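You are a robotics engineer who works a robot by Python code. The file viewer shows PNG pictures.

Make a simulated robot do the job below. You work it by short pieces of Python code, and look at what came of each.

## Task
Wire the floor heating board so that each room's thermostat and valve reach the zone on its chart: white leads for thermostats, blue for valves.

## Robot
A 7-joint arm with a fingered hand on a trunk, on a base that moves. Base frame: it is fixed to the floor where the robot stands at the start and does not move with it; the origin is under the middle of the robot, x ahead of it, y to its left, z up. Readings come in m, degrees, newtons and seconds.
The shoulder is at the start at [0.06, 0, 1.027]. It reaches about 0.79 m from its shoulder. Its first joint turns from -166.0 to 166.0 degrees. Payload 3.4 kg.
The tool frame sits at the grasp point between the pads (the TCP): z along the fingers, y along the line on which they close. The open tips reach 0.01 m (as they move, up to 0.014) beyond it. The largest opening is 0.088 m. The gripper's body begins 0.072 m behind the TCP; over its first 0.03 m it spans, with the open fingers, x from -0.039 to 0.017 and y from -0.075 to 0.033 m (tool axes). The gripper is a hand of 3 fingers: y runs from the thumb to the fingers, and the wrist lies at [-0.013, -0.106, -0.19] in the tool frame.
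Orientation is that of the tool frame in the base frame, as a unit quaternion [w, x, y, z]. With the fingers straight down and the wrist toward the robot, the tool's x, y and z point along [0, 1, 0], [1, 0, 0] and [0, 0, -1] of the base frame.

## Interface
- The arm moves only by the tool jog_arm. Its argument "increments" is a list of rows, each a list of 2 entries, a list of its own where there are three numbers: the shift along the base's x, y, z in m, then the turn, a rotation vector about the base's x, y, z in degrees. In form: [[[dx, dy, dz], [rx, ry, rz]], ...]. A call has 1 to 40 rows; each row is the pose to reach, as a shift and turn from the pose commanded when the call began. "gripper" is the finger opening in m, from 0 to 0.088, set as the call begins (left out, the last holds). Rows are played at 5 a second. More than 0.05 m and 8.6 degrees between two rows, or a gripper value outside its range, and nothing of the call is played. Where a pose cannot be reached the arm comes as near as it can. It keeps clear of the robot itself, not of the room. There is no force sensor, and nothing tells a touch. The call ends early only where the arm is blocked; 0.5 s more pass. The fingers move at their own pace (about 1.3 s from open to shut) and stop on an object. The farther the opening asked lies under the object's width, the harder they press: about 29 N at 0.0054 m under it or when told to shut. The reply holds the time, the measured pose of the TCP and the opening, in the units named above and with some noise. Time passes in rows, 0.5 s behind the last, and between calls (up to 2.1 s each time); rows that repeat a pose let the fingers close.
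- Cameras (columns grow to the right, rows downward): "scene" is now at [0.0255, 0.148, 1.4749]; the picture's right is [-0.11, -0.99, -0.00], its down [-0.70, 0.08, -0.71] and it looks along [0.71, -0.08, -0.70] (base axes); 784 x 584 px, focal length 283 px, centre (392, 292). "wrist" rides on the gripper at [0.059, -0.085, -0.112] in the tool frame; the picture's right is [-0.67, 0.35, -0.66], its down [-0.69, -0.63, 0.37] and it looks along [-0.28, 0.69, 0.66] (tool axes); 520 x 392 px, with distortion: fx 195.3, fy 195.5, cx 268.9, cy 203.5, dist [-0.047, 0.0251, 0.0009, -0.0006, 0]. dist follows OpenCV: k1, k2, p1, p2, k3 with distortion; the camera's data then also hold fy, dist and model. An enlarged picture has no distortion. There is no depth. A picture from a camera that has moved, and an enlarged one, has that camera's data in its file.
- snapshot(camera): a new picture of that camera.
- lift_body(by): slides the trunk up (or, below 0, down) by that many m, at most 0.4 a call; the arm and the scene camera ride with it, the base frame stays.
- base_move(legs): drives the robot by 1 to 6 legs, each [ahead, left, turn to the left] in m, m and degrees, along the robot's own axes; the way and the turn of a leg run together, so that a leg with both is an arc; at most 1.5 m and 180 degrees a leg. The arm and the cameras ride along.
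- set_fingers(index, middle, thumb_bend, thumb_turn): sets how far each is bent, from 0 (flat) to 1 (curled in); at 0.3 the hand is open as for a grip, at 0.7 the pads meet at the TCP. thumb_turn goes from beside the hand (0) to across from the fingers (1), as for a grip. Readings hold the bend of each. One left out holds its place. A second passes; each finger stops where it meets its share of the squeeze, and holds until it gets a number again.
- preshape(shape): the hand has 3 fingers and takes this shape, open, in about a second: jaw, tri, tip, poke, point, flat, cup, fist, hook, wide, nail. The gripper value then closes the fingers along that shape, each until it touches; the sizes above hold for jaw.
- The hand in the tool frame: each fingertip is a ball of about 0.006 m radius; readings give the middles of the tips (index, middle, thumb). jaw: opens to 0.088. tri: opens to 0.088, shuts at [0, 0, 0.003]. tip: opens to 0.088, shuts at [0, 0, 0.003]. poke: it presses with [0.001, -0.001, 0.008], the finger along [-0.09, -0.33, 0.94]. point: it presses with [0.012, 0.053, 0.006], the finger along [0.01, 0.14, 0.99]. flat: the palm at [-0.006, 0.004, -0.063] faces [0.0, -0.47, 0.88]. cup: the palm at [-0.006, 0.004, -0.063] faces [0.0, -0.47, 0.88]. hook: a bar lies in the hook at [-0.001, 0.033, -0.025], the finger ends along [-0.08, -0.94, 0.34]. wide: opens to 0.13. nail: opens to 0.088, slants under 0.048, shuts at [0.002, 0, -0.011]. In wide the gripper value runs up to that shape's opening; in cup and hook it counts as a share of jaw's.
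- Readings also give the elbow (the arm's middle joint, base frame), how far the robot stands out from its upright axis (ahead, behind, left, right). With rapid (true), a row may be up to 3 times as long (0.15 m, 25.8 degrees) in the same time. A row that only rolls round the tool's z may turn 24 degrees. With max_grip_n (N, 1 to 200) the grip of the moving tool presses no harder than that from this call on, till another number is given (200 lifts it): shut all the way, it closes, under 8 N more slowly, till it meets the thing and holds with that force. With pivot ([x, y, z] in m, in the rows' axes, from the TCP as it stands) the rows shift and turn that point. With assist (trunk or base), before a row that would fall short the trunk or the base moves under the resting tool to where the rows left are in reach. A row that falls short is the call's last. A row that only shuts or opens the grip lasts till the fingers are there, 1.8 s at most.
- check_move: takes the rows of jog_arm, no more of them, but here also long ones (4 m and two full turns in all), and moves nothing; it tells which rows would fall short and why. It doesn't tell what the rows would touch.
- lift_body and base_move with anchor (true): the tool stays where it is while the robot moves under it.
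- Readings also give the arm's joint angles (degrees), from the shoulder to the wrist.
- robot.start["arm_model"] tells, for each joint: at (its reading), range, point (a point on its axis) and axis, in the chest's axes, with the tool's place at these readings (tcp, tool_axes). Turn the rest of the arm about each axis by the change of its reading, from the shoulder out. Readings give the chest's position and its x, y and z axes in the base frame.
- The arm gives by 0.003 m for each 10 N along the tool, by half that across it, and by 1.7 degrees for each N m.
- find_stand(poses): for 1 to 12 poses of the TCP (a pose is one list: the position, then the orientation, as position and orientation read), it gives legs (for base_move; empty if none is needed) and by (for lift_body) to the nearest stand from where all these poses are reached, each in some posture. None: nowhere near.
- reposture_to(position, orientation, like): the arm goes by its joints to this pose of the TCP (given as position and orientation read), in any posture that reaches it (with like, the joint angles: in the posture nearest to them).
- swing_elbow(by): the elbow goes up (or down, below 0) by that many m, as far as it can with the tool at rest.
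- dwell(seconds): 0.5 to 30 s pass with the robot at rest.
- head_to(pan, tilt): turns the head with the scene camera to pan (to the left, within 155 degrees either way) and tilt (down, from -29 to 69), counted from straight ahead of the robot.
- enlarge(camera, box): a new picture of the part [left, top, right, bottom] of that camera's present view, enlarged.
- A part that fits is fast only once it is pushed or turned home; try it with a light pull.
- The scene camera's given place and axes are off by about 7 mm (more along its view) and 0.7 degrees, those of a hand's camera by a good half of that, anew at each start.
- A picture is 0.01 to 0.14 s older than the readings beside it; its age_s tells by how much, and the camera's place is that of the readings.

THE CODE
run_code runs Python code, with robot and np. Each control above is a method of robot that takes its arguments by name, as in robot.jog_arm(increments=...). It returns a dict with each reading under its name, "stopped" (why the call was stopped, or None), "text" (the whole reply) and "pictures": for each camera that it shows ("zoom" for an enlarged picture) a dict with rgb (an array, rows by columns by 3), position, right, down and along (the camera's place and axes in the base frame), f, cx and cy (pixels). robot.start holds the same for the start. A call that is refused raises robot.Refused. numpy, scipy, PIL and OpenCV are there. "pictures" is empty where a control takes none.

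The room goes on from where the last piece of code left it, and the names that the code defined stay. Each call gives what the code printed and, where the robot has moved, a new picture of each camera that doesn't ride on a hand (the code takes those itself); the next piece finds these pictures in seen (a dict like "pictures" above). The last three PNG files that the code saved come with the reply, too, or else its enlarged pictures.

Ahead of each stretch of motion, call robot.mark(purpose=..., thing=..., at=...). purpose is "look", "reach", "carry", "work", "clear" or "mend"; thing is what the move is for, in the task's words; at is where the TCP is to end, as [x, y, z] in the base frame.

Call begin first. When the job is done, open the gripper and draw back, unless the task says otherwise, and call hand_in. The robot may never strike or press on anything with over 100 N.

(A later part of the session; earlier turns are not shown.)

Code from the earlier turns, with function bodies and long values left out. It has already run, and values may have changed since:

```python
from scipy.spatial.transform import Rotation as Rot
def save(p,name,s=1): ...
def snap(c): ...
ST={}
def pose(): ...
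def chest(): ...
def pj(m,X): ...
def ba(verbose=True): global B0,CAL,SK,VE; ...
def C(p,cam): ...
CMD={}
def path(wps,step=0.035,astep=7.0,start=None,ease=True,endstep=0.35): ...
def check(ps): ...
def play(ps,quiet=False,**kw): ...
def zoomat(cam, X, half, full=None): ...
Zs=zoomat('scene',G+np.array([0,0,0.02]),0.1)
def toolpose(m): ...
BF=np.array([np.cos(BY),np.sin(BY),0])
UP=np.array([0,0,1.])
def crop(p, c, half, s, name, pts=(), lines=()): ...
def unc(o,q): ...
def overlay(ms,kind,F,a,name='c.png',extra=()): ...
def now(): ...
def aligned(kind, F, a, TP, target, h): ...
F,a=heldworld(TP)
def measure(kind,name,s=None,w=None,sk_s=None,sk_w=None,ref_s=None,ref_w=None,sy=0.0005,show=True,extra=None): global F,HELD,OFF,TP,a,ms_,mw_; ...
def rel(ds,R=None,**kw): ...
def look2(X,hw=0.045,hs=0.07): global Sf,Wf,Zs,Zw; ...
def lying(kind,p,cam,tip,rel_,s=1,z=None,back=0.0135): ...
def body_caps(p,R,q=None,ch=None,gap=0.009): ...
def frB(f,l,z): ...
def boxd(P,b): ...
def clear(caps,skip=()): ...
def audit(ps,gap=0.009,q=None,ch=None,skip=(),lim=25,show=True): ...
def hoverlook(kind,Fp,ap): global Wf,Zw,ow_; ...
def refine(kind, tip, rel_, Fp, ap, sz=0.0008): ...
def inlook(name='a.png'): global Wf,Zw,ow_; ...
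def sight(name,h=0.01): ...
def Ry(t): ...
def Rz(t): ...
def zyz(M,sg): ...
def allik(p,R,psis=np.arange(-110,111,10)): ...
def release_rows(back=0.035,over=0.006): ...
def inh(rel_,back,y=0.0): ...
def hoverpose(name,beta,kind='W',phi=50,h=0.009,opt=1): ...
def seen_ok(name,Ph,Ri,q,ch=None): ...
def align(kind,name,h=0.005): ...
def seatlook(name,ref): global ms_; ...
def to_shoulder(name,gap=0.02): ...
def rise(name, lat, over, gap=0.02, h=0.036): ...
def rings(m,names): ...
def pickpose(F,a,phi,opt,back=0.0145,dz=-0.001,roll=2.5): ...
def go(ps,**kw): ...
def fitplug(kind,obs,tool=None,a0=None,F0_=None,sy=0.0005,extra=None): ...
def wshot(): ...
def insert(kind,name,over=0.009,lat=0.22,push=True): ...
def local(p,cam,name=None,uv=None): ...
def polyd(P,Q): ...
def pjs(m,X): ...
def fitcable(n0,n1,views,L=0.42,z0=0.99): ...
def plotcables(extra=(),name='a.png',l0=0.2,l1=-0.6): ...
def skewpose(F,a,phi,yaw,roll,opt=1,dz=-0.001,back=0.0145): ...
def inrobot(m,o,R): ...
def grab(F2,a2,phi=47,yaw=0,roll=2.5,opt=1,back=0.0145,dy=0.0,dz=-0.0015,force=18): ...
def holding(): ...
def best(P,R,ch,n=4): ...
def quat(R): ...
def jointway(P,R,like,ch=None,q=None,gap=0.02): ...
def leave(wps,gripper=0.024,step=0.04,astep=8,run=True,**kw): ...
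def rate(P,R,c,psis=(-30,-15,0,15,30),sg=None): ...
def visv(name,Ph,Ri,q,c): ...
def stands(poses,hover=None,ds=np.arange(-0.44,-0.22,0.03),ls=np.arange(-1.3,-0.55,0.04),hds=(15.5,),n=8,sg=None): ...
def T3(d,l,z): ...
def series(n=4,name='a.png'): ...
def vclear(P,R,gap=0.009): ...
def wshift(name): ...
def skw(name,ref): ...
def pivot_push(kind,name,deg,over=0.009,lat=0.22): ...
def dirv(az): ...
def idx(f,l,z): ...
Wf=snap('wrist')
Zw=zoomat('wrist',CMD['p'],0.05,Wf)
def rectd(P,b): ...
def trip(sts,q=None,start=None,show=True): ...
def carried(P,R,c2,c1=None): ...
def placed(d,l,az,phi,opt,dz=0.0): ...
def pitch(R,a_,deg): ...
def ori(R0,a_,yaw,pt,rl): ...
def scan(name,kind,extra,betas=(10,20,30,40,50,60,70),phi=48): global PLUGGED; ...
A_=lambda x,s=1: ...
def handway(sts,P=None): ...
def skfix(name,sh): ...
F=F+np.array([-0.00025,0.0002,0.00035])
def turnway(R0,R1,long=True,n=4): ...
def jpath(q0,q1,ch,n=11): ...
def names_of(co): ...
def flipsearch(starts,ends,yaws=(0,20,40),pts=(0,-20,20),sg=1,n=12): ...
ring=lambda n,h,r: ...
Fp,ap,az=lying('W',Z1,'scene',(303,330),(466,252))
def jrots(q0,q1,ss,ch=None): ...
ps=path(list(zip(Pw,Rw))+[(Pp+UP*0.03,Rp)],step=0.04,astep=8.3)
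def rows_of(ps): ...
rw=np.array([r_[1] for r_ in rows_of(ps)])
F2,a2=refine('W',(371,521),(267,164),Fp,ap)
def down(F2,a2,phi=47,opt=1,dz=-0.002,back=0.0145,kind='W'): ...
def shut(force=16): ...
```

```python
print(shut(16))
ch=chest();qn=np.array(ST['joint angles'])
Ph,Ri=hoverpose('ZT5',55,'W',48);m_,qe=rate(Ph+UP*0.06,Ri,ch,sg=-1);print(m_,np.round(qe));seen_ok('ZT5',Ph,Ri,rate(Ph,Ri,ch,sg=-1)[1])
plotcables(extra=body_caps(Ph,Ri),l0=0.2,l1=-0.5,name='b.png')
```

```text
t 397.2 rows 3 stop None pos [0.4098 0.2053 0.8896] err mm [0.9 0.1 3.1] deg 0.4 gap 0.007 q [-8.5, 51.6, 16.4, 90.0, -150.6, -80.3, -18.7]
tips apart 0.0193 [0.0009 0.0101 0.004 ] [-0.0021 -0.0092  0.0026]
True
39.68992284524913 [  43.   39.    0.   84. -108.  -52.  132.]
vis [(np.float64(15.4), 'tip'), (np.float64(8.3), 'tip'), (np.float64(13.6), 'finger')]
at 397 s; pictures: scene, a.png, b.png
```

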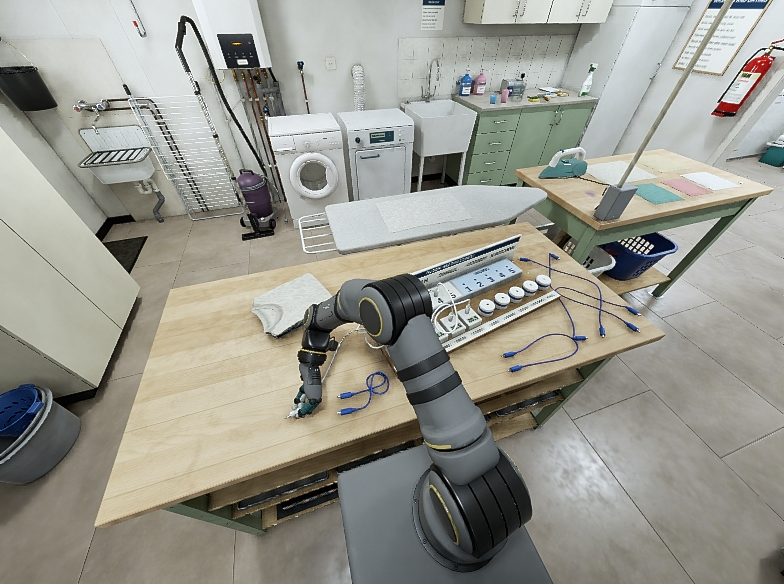

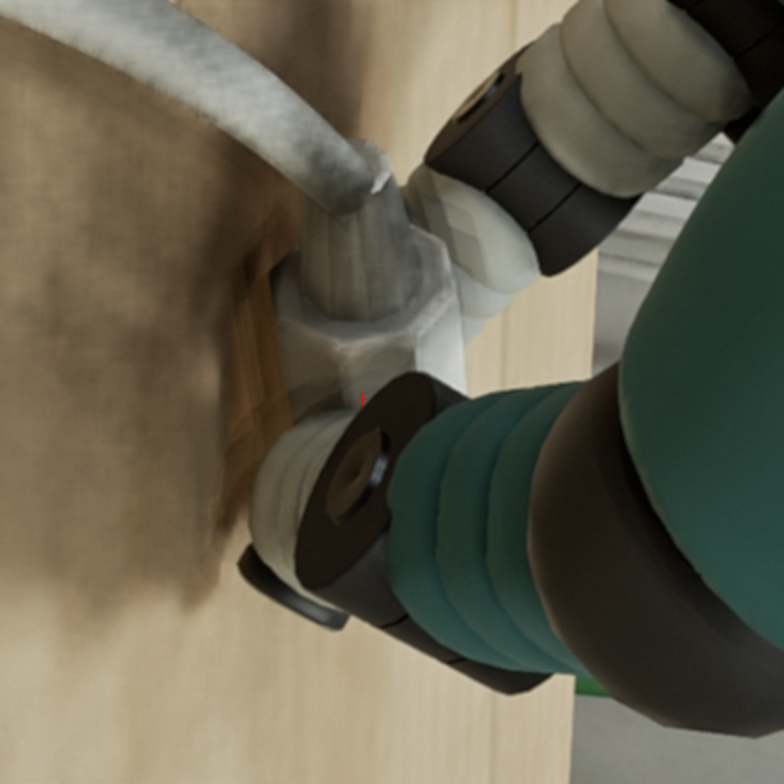

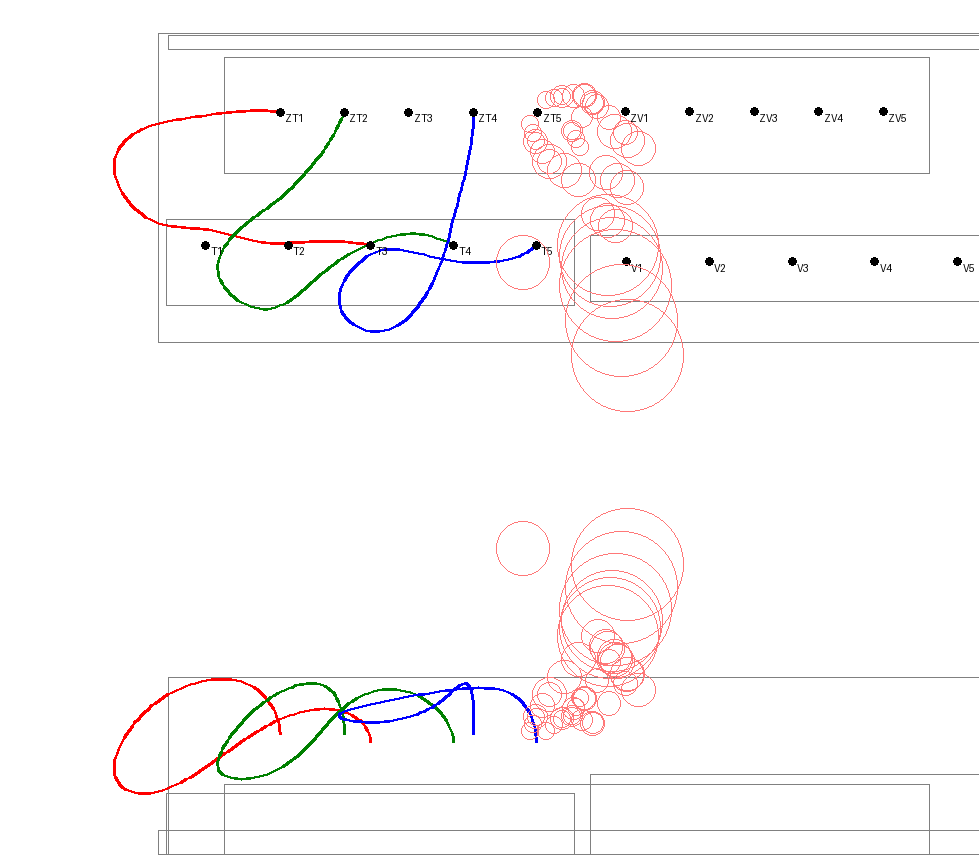

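```python
inh((348,176),(360,292),y=0.0)
Rw=jrots(qn,qe,(0.12,0.32,0.55,0.8))
Pw=[T3(0.11,-0.395,0.98),T3(0.15,-0.5,1.09),T3(0.21,-0.64,1.14),T3(0.27,-0.78,1.11)]
ps=path([(CMD['p']+UP*0.025,CMD['R'])]+list(zip(Pw,Rw))+[(Ph+UP*0.05-BF*0.004,Ri),(Ph,Ri)],step=0.036,astep=8.3,endstep=0.25);Q=audit(ps,skip=('ZT5',));print(check(ps))
assert len(ps)<=40
robot.mark(purpose='carry',thing='free plug of the KITCHEN thermostat lead to thermostat zone 5',at=[float(x) for x in Ph])
go(ps);print(holding());sight('ZT5')
```

```text
len 0.0105 phi 46.2 off -0.0007 behind back 0.0109
rows 31 end q [ 23.  50. -29.  84. -84. -64. 122.] err 0.0000 margin 16 max dq 7 min|q6| 64 {'sign': (24.6, 'finger', 30), 'table': (17.5, 'tip', 0)}
every row is in reach
fingertips at the last pose, as now bent (base frame): [[0.763, -0.201, 0.968], [0.744, -0.241, 0.995], [0.744, -0.202, 0.967]]
t 404.9 rows 31 stop None pos [ 0.754  -0.2022  0.9722] err mm [2.2 0.7 3. ] deg 0.4 gap 0.0 q [29.2, 47.9, -19.2, 84.2, -89.9, -58.9, 121.8]
tips apart -0.0126 [ 0.0032 -0.0077 -0.0023] [-0.0046  0.0049 -0.0012]
False
at 405 s; pictures: scene, a.png, b.png, c.png
```

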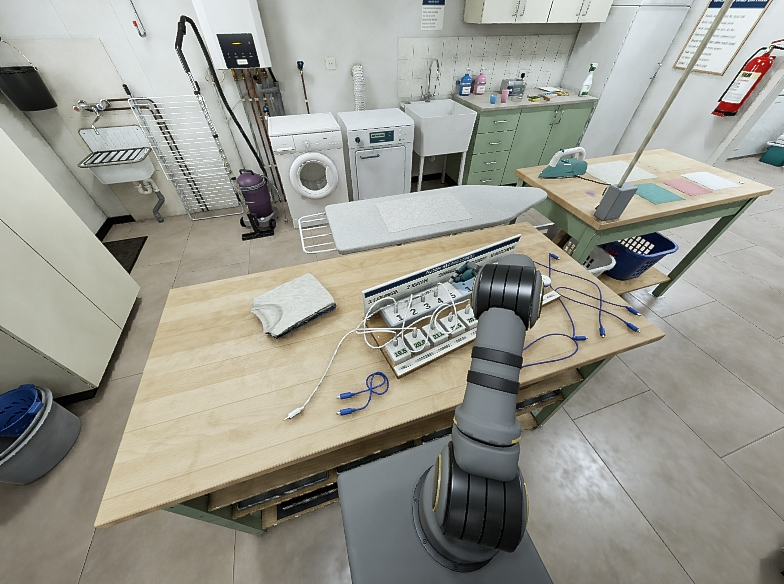

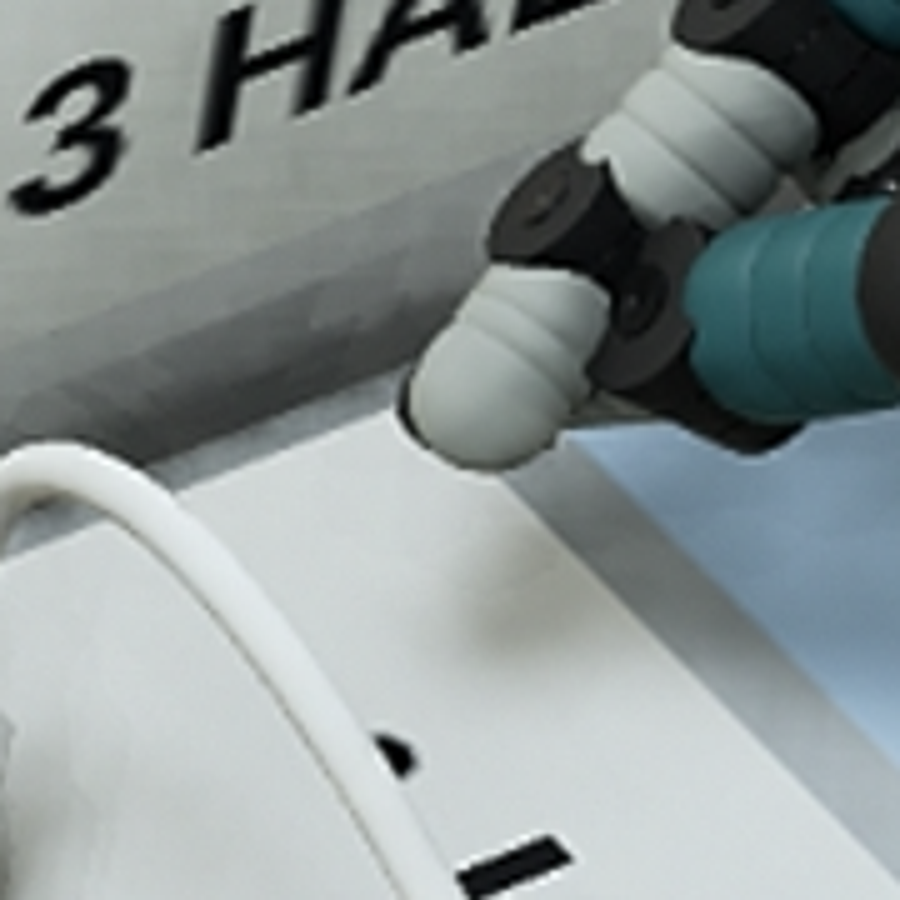

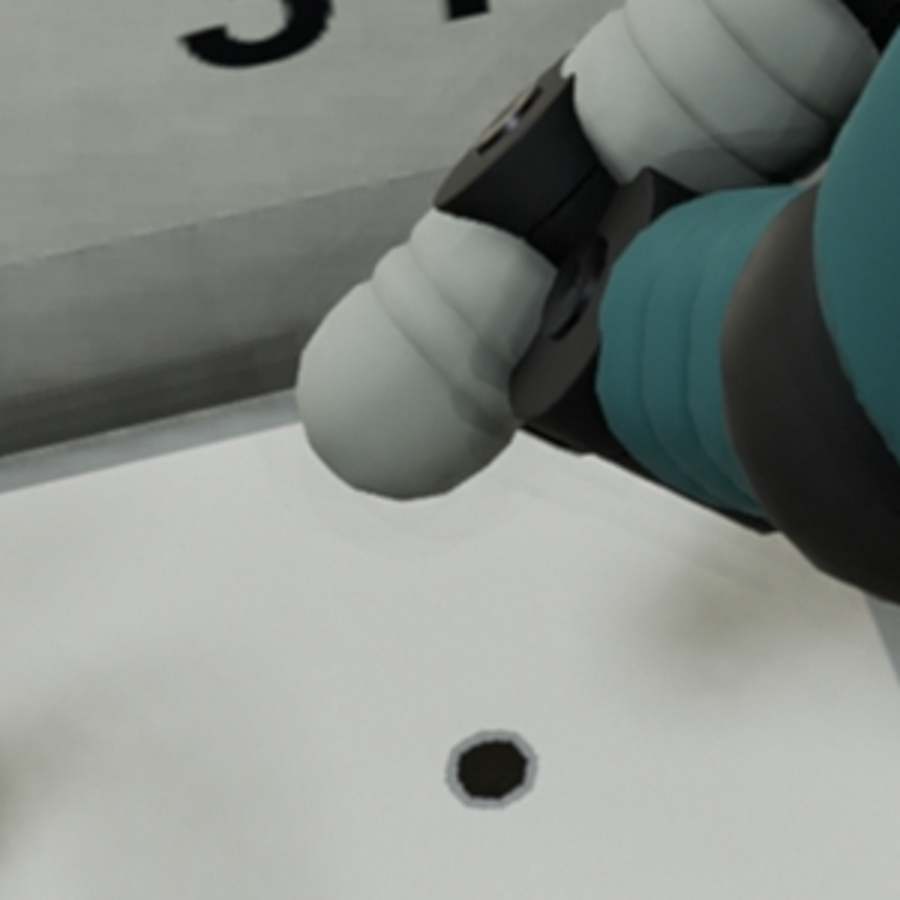

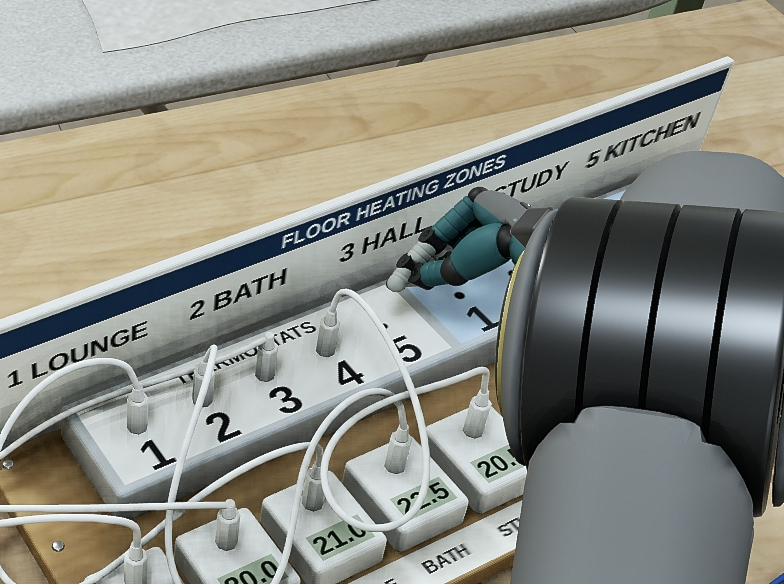

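```python
S_=snap('scene');Z1=zoomat('scene',Fp-0.013*ap,0.045,S_);save(Z1,'a.png');save(zoomat('scene',T3(0.2,-0.52,0.92),0.25,S_),'b.png')
```

```text
at 405 s; pictures: a.png, b.png
```

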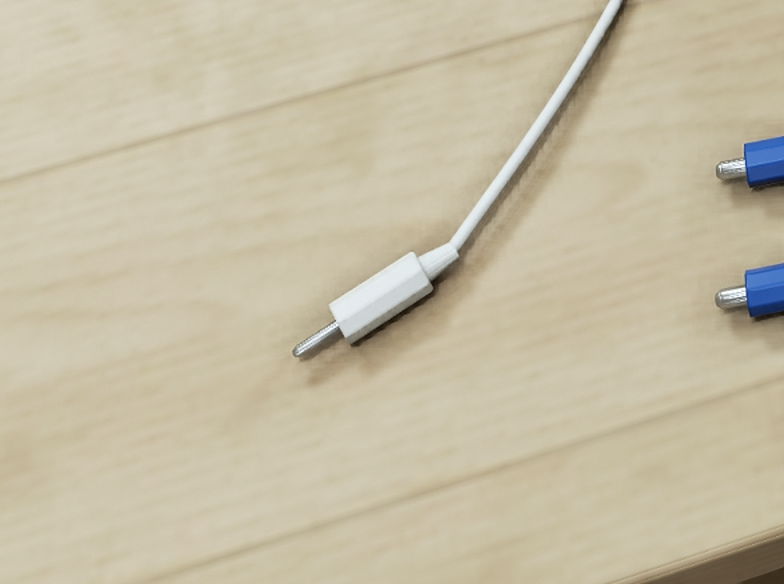

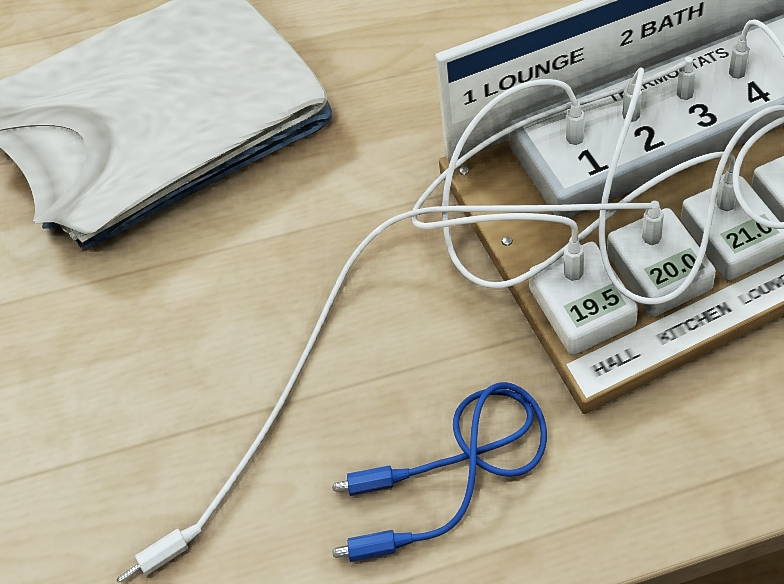

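```python
Fp,ap,az=lying('W',Z1,'scene',(298,352),(455,250))
Pp,Rp=pickpose(Fp,ap,47,1);ch=chest();qn=np.array(ST['joint angles'])
m_,qe=rate(Pp+UP*0.035,Rp,ch,sg=-1);print(m_,np.round(qe))
Rw=jrots(qn,qe,(0.15,0.4,0.62,0.85))
Pw=[T3(0.27,-0.79,1.055),T3(0.22,-0.66,1.06),T3(0.17,-0.53,1.04),T3(0.115,-0.41,0.975)]
ps=path([(CMD['p']+UP*0.04,CMD['R'])]+list(zip(Pw,Rw))+[(Pp+UP*0.03,Rp)],step=0.04,astep=8.3);Q=audit(ps+[(Pp,Rp)],gap=0.022,lim=30);print(check(ps))
robot.mark(purpose='mend',thing='slipped free plug of the KITCHEN thermostat lead',at=[float(x) for x in Pp])
go(ps,gripper=0.022);print(ST['fingertips']);hoverlook('W',Fp,ap)
```

```text
len 0.0482 (model 0.0483) az 125.3 face [0.3992 0.2218 0.886 ] table [ 0.0876 -0.3494]
19.66931401737409 [ -23.   48.    0.   85. -144.  -93.  -25.]
rows 31 end q [ -32.   54.  -12.   84. -137.  -93.  -31.] err 0.0000 margin 20 max dq 7 min|q6| 60 {'sign': (21.4, 'finger', 0), 'table': (-1.2, 'tip', 30)}
every row is in reach
fingertips at the last pose, as now bent (base frame): [[0.418, 0.21, 0.917], [0.429, 0.186, 0.959], [0.404, 0.207, 0.923]]
t 412.0 rows 30 stop None pos [0.4097 0.2079 0.9177] err mm [ 0.9 -0.6  0.3] deg 0.3 gap 0.021 q [-14.1, 49.7, 12.6, 84.8, -151.9, -89.2, -19.9]
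[[-0.0006, 0.0173, 0.0036], [-0.0066, -0.0027, -0.0401], [0.0005, -0.0175, 0.0017]]
at 412 s; pictures: scene, a.png
```

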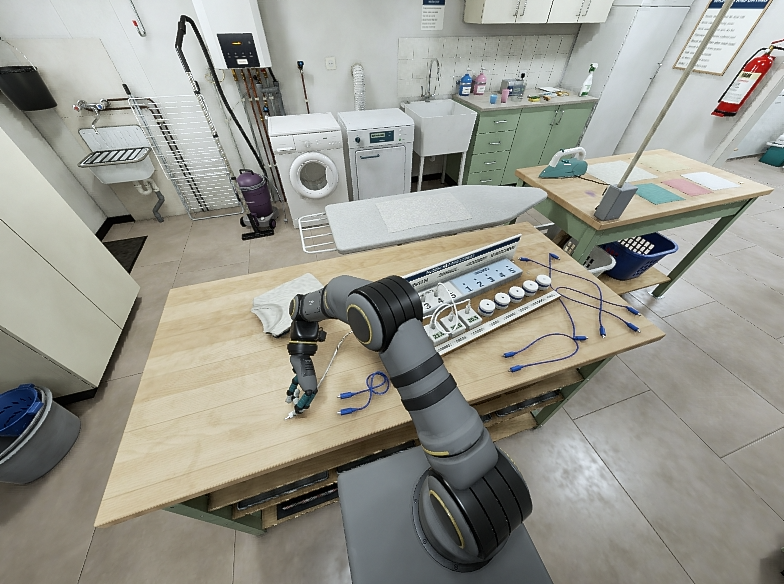

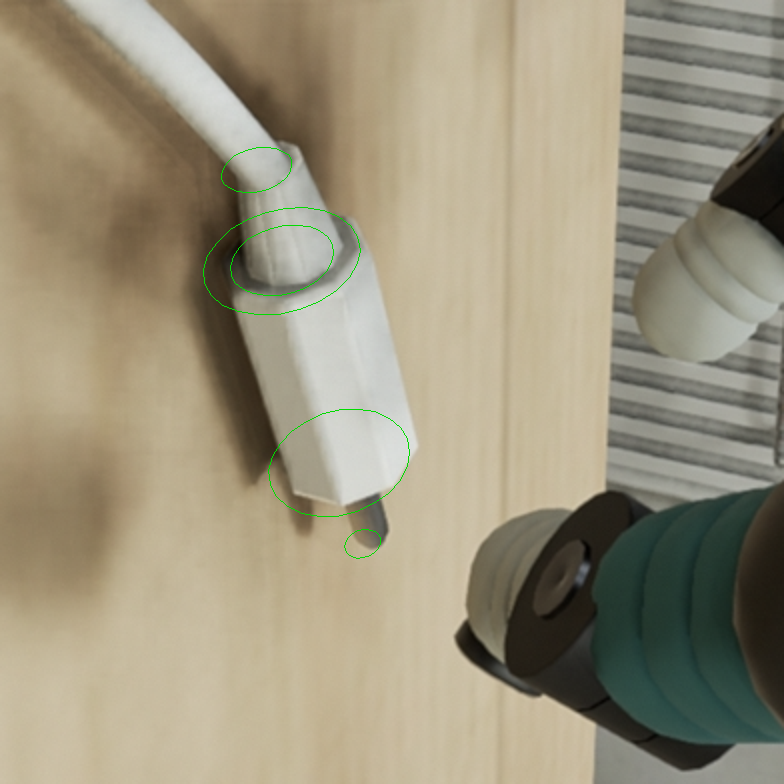

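```python
F2,a2=refine('W',(371,531),(269,163),Fp,ap)
grab(F2,a2,dz=-0.002,force=13);holding()
r=rel([UP*0.005,UP*0.014,UP*0.022]);print(holding());inlook('b.png')
```

```text
shift mm [-1.4966 -0.7034  0.1214] daz 0.4 res [ 0.6  0.6 -0.7 -0.5 -1.2 -0.6  0.2  0.2]
t 413.2 rows 4 stop None pos [0.4106 0.2054 0.8875] err mm [ 3.3 -2.5  1. ] deg 0.5 gap 0.021 q [-17.0, 53.4, 8.2, 84.2, -150.0, -87.4, -23.7]
t 414.5 rows 3 stop None pos [0.4077 0.2049 0.8901] err mm [ 0.4 -3.   3.6] deg 0.3 gap 0.0075 q [-17.0, 53.5, 8.3, 84.2, -149.9, -87.7, -23.6]
[[0.0014, 0.0094, 0.0042], [-0.007, -0.0028, -0.0416], [-0.0011, -0.009, 0.0021]]
tips apart 0.0184 [0.0014 0.0094 0.0042] [-0.0011 -0.009   0.0021]
t 415.8 rows 3 stop None pos [0.41   0.2077 0.9086] err mm [ 2.7 -0.2  0.1] deg 0.2 gap 0.0065 q [-17.1, 50.6, 8.4, 84.9, -149.6, -89.1, -22.4]
tips apart 0.0214 [0.0021 0.0088 0.0043] [-0.0016 -0.0126  0.0029]
True
at 416 s; pictures: scene, a.png, b.png
```

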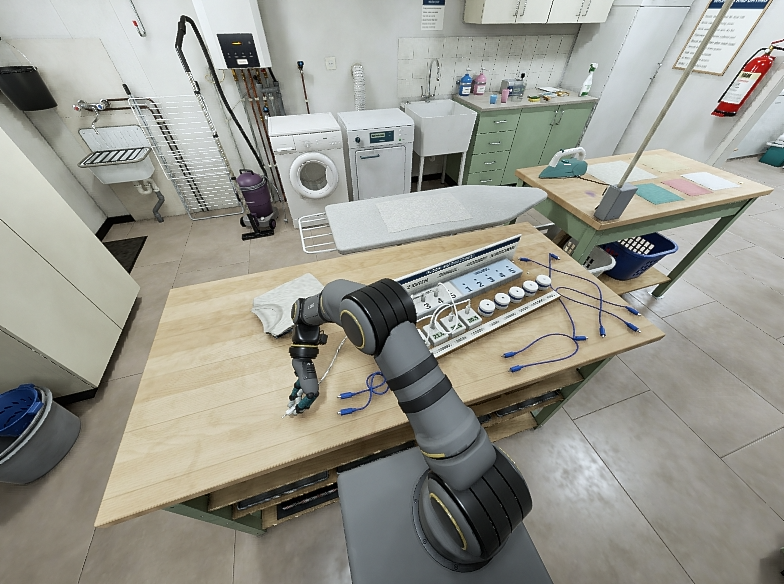

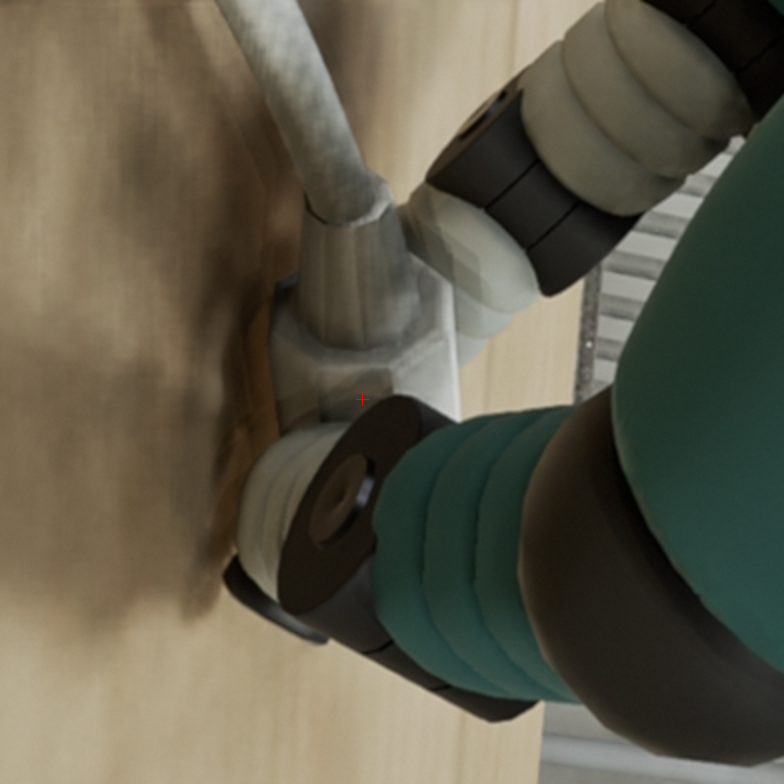

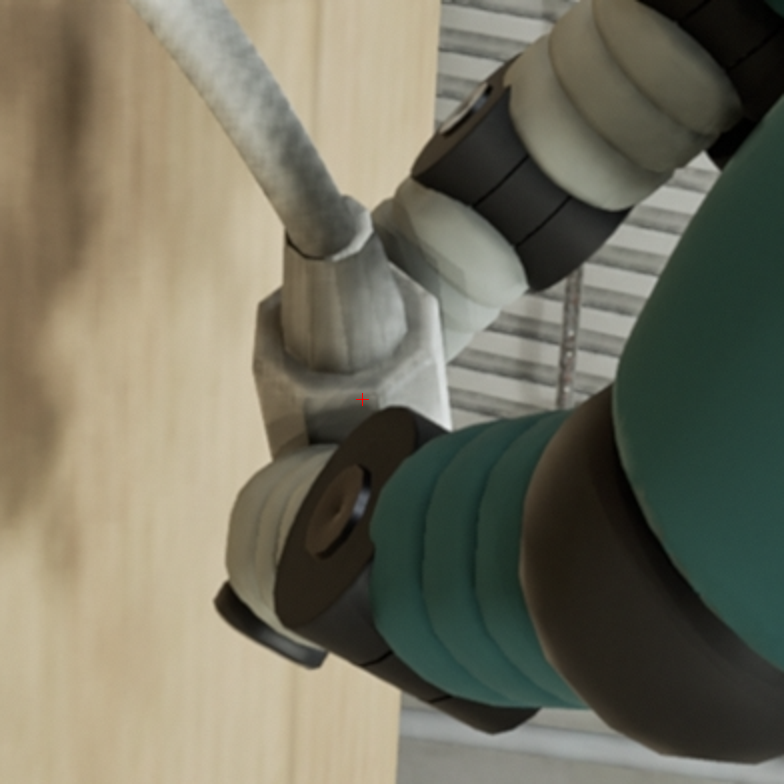

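```python
p_,R_=now() if False else (pose())
look2(p_,hw=0.035,hs=0.05);m=C(Zs,'scene');os_=crop(Zs,pj(m,p_),130,3,'a.png')[0];ow_=crop(Zw,(260,196),196,2,'b.png')[0]
```

```text
at 416 s; pictures: a.png, b.png
```

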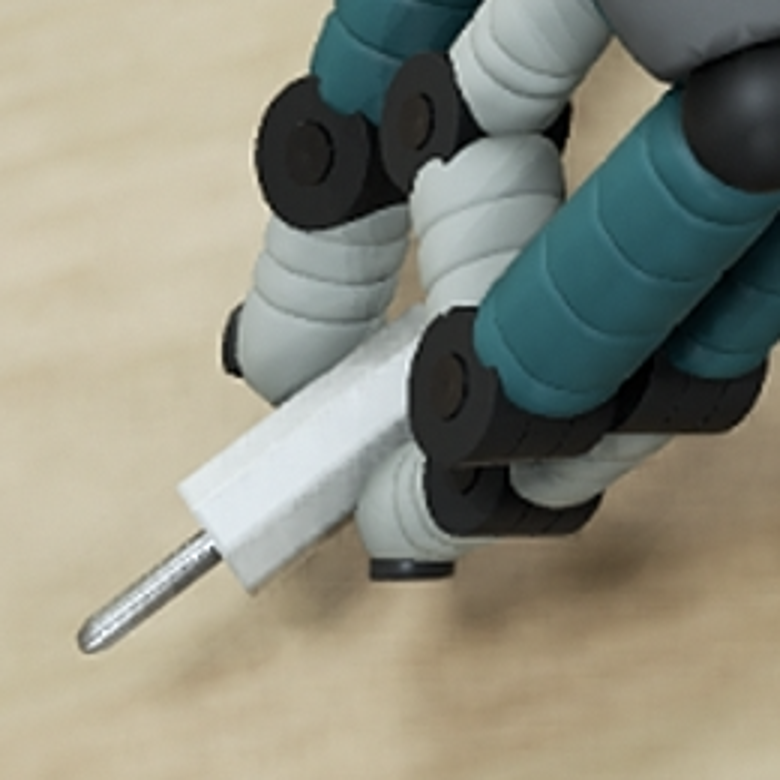

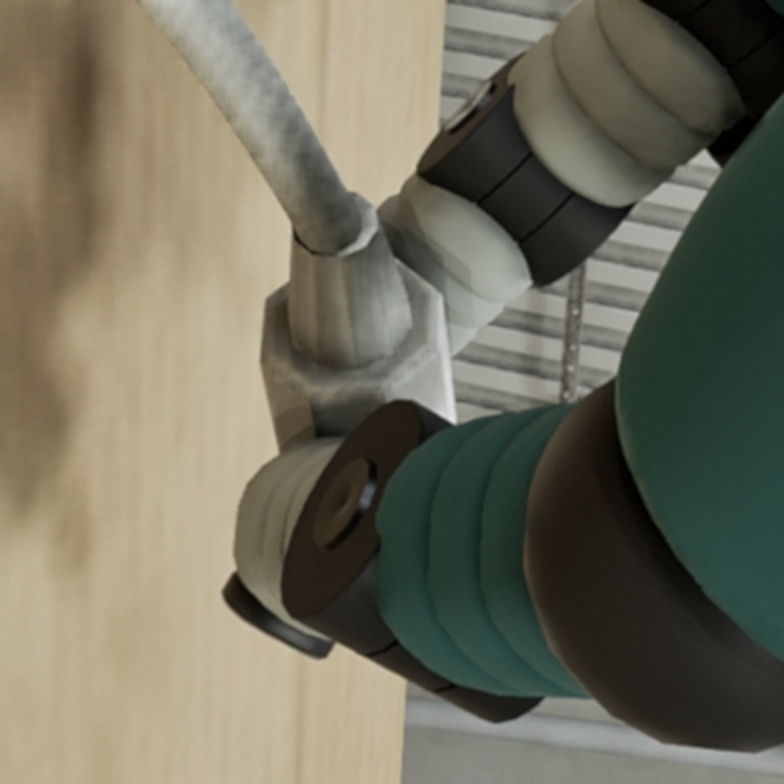

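```python
ms_=C(Zs,'scene');mw_=C(Zw,'wrist');TP=toolpose(Zw)
obs=[(ms_,'tip',unc(os_,(97,636)),0.0003),(ms_,'axis',unc(os_,(215,540)),0.0003),(mw_,'rel',unc(ow_,(335,224)),0.0002),(mw_,'back',unc(ow_,(352,326)),0.0003)]
Fh,ah=fitplug('W',obs,TP,a2,sy=0.002);print(np.degrees(np.arctan2(ah[1],ah[0])),ah)
overlay([ms_,mw_],'W',Fh,ah);series(4,'a.png')
```

```text
res [-0.3 -0.6 -0.7  0.1  0.5 -0.2 -0.7  0.1  0.1  0.6] sd mm [0.45 0.43 1.03]
axis in tool [-0.7106  0.0868  0.6982] phi 45.7 pinch behind face 0.0162 outward -0.0006
130.79135153155232 [-0.6532  0.7569 -0.0211]
at 416 s; pictures: c.png, a.png
```

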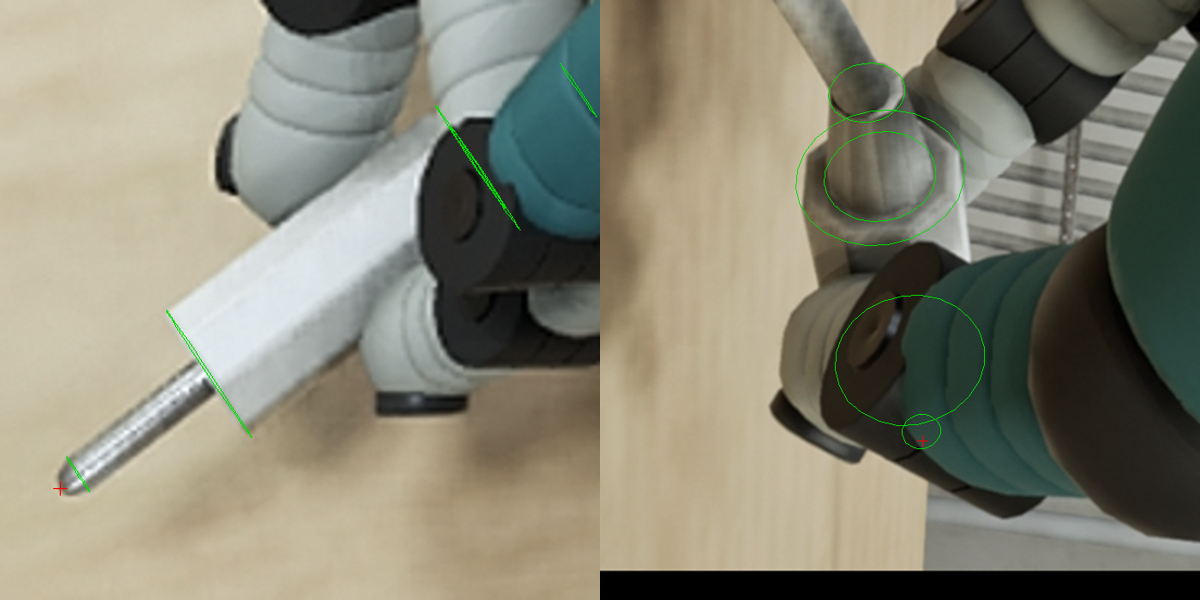

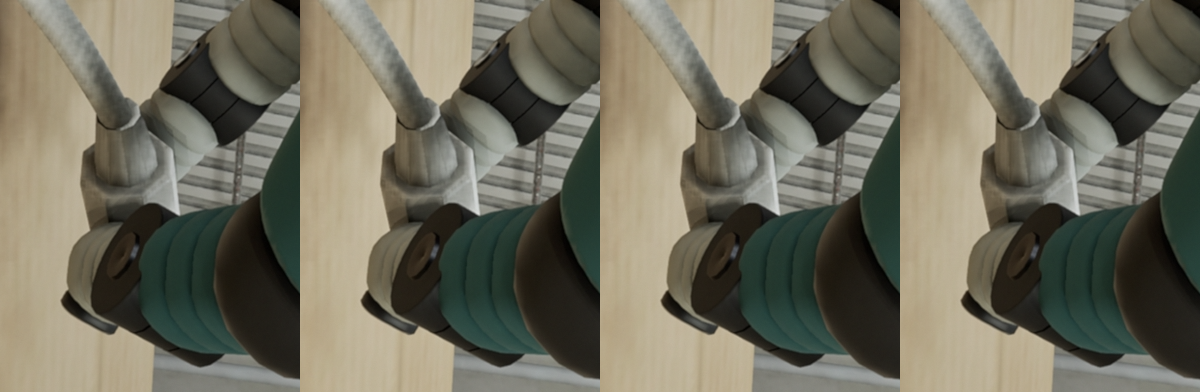

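```python
qn=np.array(ST['joint angles']);Ph,Ri=hoverpose('ZT5',55,'W',47);m_,qe=rate(Ph+UP*0.06,Ri,ch,sg=-1)
Rw=jrots(qn,qe,(0.12,0.32,0.55,0.8))
Pw=[T3(0.11,-0.395,0.98),T3(0.15,-0.5,1.09),T3(0.21,-0.64,1.14),T3(0.27,-0.78,1.11)]
ps=path(list(zip(Pw,Rw))+[(Ph+UP*0.05-BF*0.004,Ri),(Ph,Ri)],step=0.033,astep=7.5,endstep=0.25);Q=audit(ps,skip=('ZT5',))
assert len(ps)<=40
robot.mark(purpose='carry',thing='free plug of the KITCHEN thermostat lead to thermostat zone 5',at=[float(x) for x in Ph])
go(ps);print(holding());sight('ZT5')
```

```text
rows 34 end q [ 22.  50. -29.  85. -84. -63. 122.] err 0.0000 margin 15 max dq 7 min|q6| 63 {'sign': (24.3, 'finger', 33)}
t 423.7 rows 34 stop None pos [ 0.752  -0.2025  0.968 ] err mm [ 0.2  0.3 -1.2] deg 0.3 gap 0.0055 q [23.5, 49.4, -27.1, 84.4, -86.1, -62.1, 122.2]
tips apart 0.0215 [0.0016 0.0105 0.0037] [-0.0012 -0.011   0.0018]
True
at 424 s; pictures: scene, a.png, b.png, c.png
```

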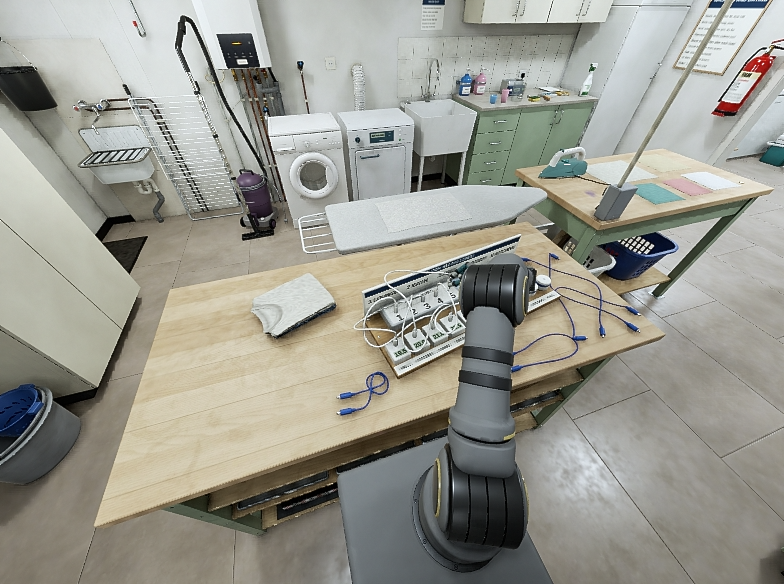

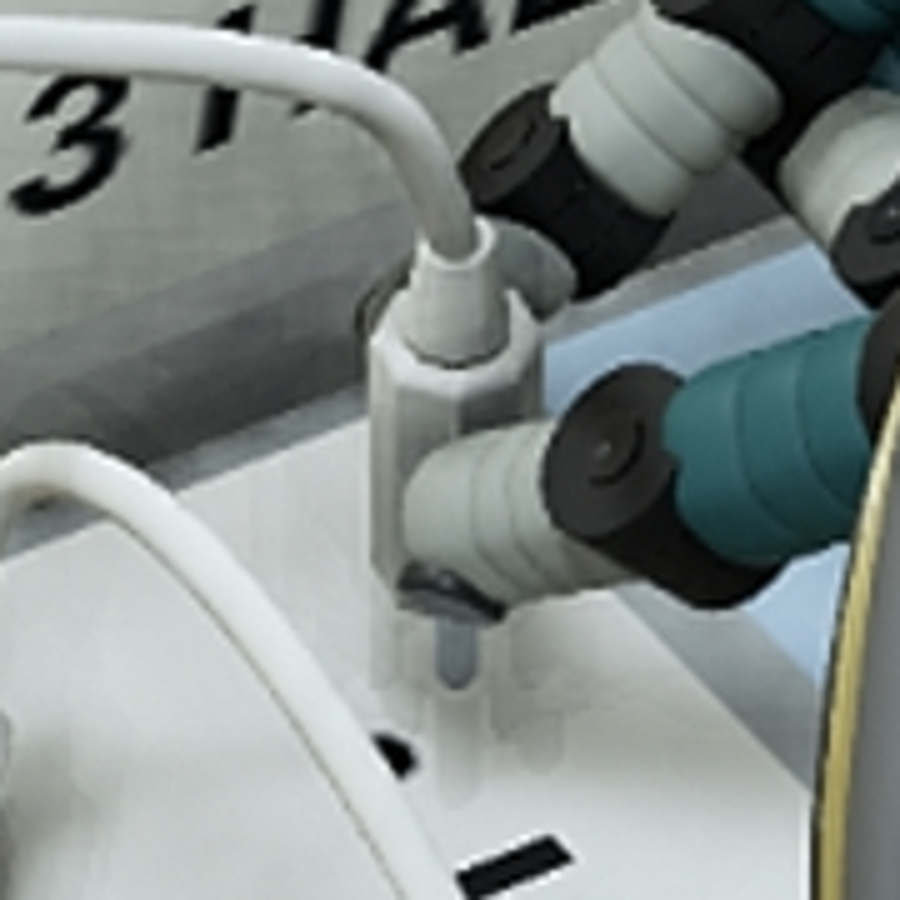

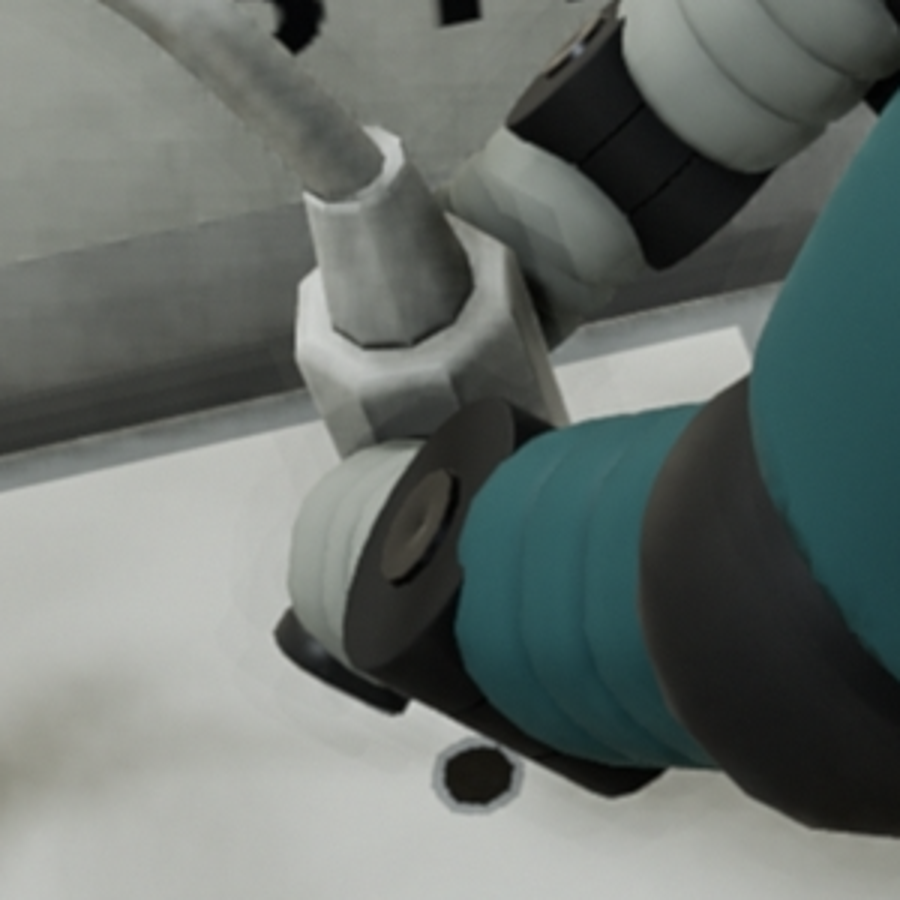

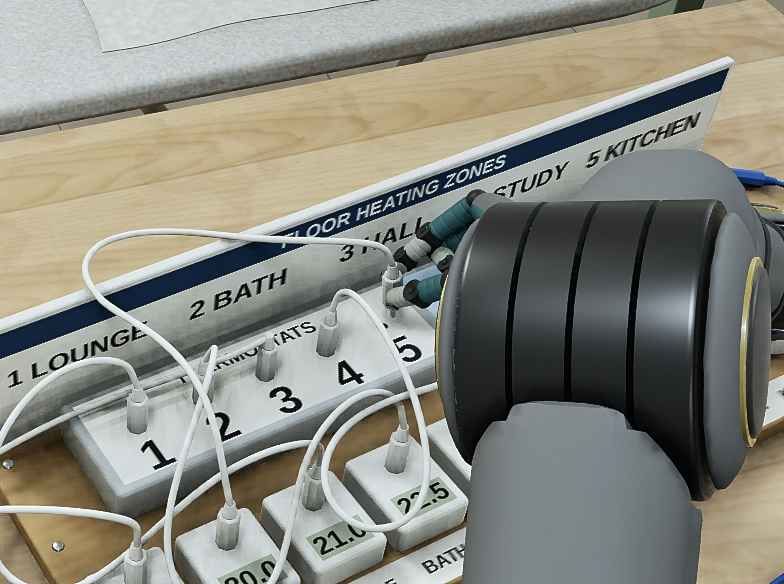

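```python
print((pj(C(Zs,'scene'),SK['ZT5'])-os_[:2])*5)
measure('W','ZT5',s=dict(tip=(457,670),rel=(455,240),back=(456,330)),w=dict(rel=(354,166),back=(399,287)),sk_w=(478,775),sk_s=(387,755),sy=0.0012)
```

```text
[389.4129 759.5018]
scene socket shift mm [-0.1874 -0.3497]
wrist socket shift mm [-0.8258 -0.584 ]
res [-0.1 -0.1  0.1 -0.9 -0.1 -0.2 -0.6 -0.4  0.6  1.3  0.6  0.2  0.5] sd mm [0.38 0.16 0.35]
axis in tool [-0.8229  0.0705  0.5637] phi 55.7 pinch behind face 0.0185 outward 0.0007
pin end - socket mm [ 2.6909 -5.1986  4.9012] axis [ 0.0474 -0.1585 -0.9862]
at 424 s; pictures: c.png
```

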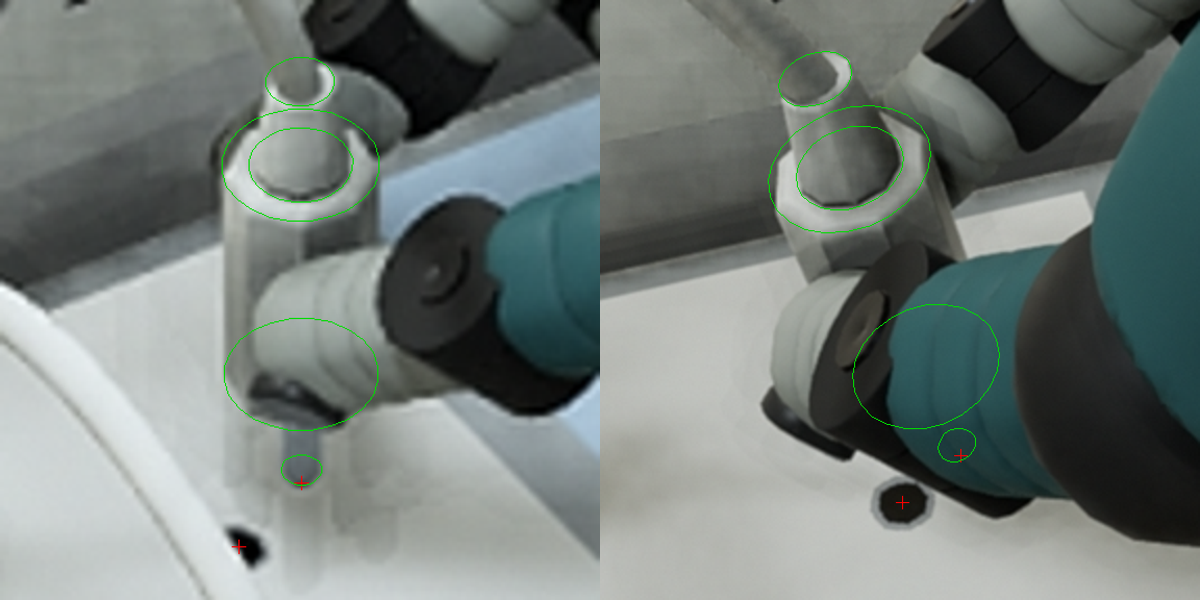

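```python
Pa,Ra=aligned('W',F,a,TP,SK['ZT5'],0.004)
print({k:v for k,v in clear(body_caps(Pa-UP*0.021,Ra),skip=('ZT5',)).items() if v[0]<20}, vclear(Pa-UP*0.021,Ra))
align('W','ZT5',0.004)
```

```text
{'ctl': (7.4, 'mid')} (30.5, 'flange')
t 425.0 rows 4 stop None pos [ 0.7525 -0.2047  0.9688] err mm [ 1.8 -1.7  0.4] deg 0.6 gap 0.005 q [27.3, 53.4, -25.2, 79.5, -86.2, -68.2, 128.9]
at 425 s; pictures: scene, a.png, b.png
```

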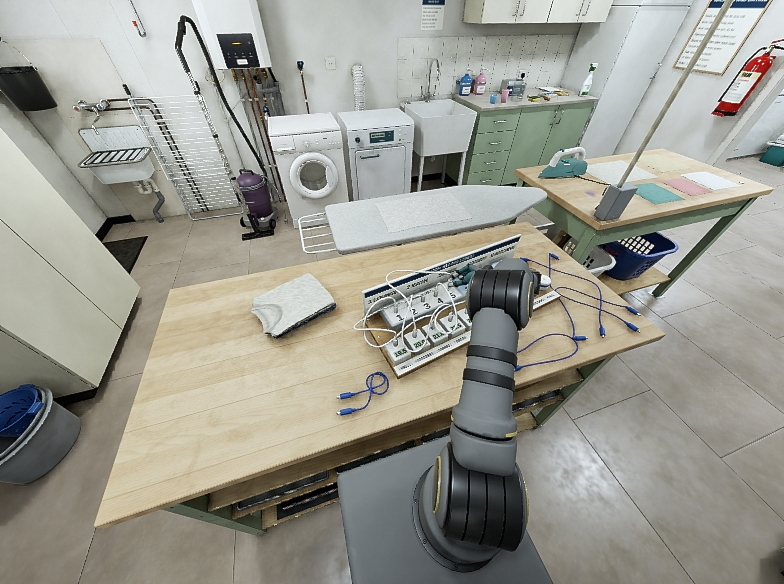

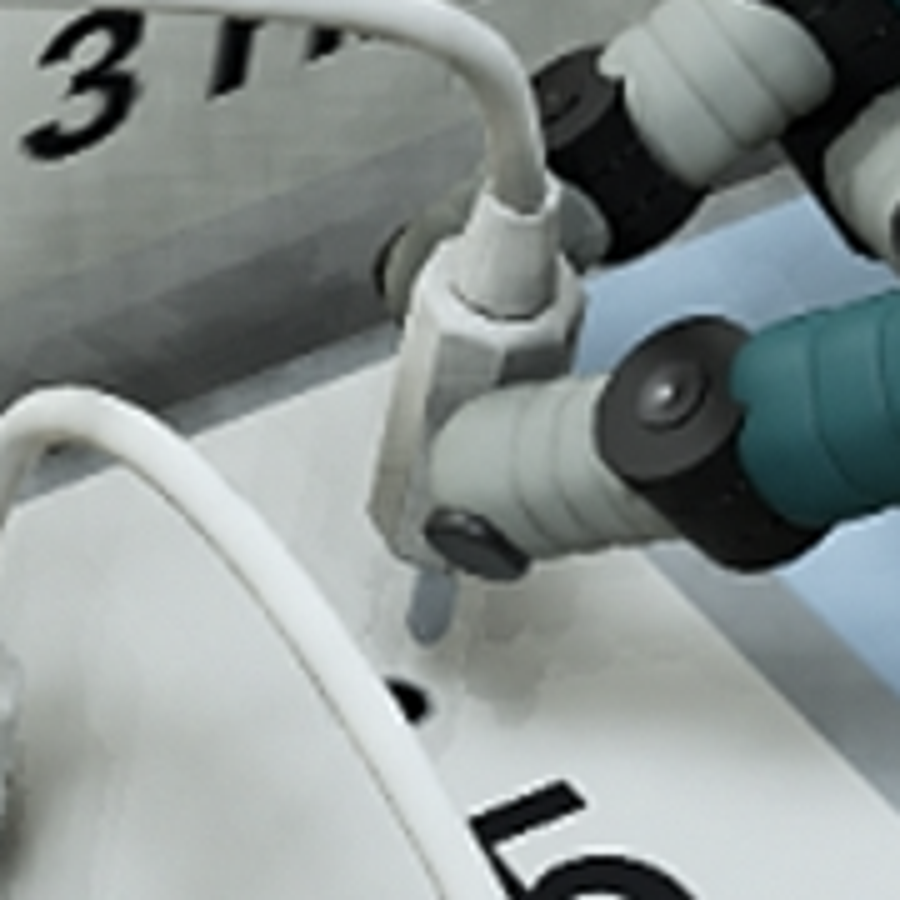

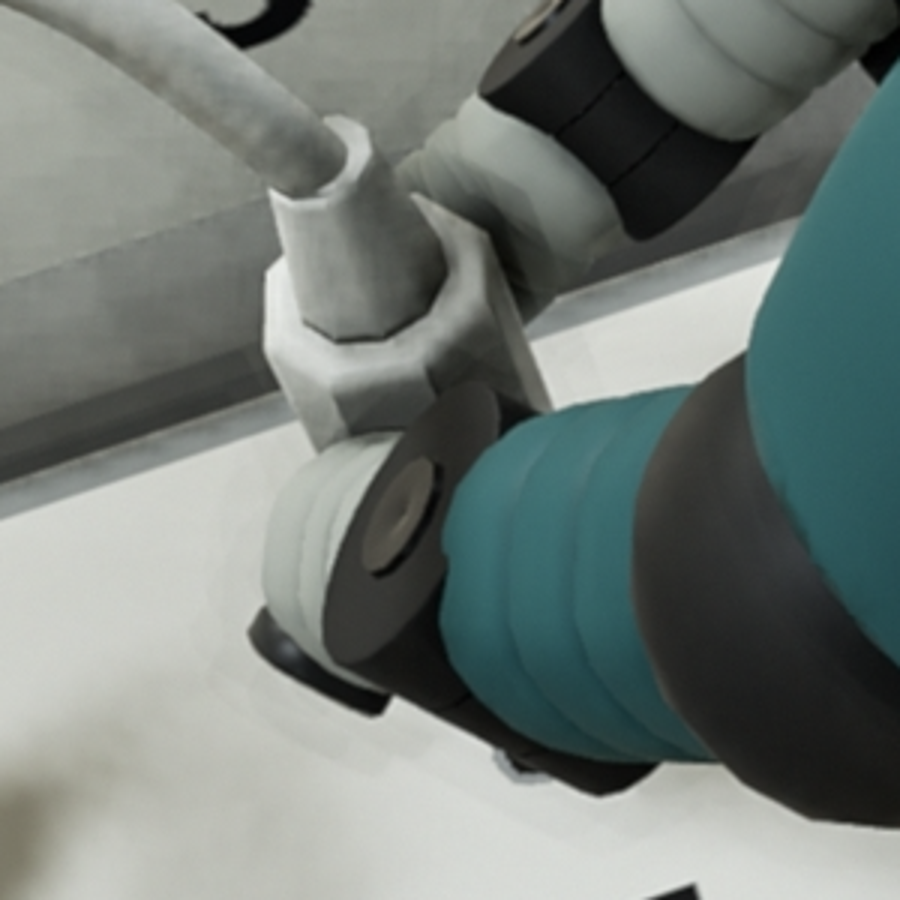

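```python
measure('W','ZT5',s=dict(tip=(428,626),rel=(521,193),back=(504,283)),w=dict(rel=(321,157),back=(372,280)),sk_w=(538,745),sk_s=(398,701),sy=0.0012)
```

```text
scene socket shift mm [-0.4134 -0.395 ]
wrist socket shift mm [-0.8315  1.6602]
res [-0.   0.   0.3 -1.4 -0.5 -0.4 -0.5  0.5  0.6  0.7  0.6  0.4  0.8] sd mm [0.34 0.16 0.3 ]
axis in tool [-0.8164  0.1218  0.5644] phi 55.6 pinch behind face 0.0183 outward 0.0016
pin end - socket mm [ 1.5469 -1.6273  4.9853] axis [ 0.0535 -0.0102 -0.9985]
at 425 s; pictures: c.png
```

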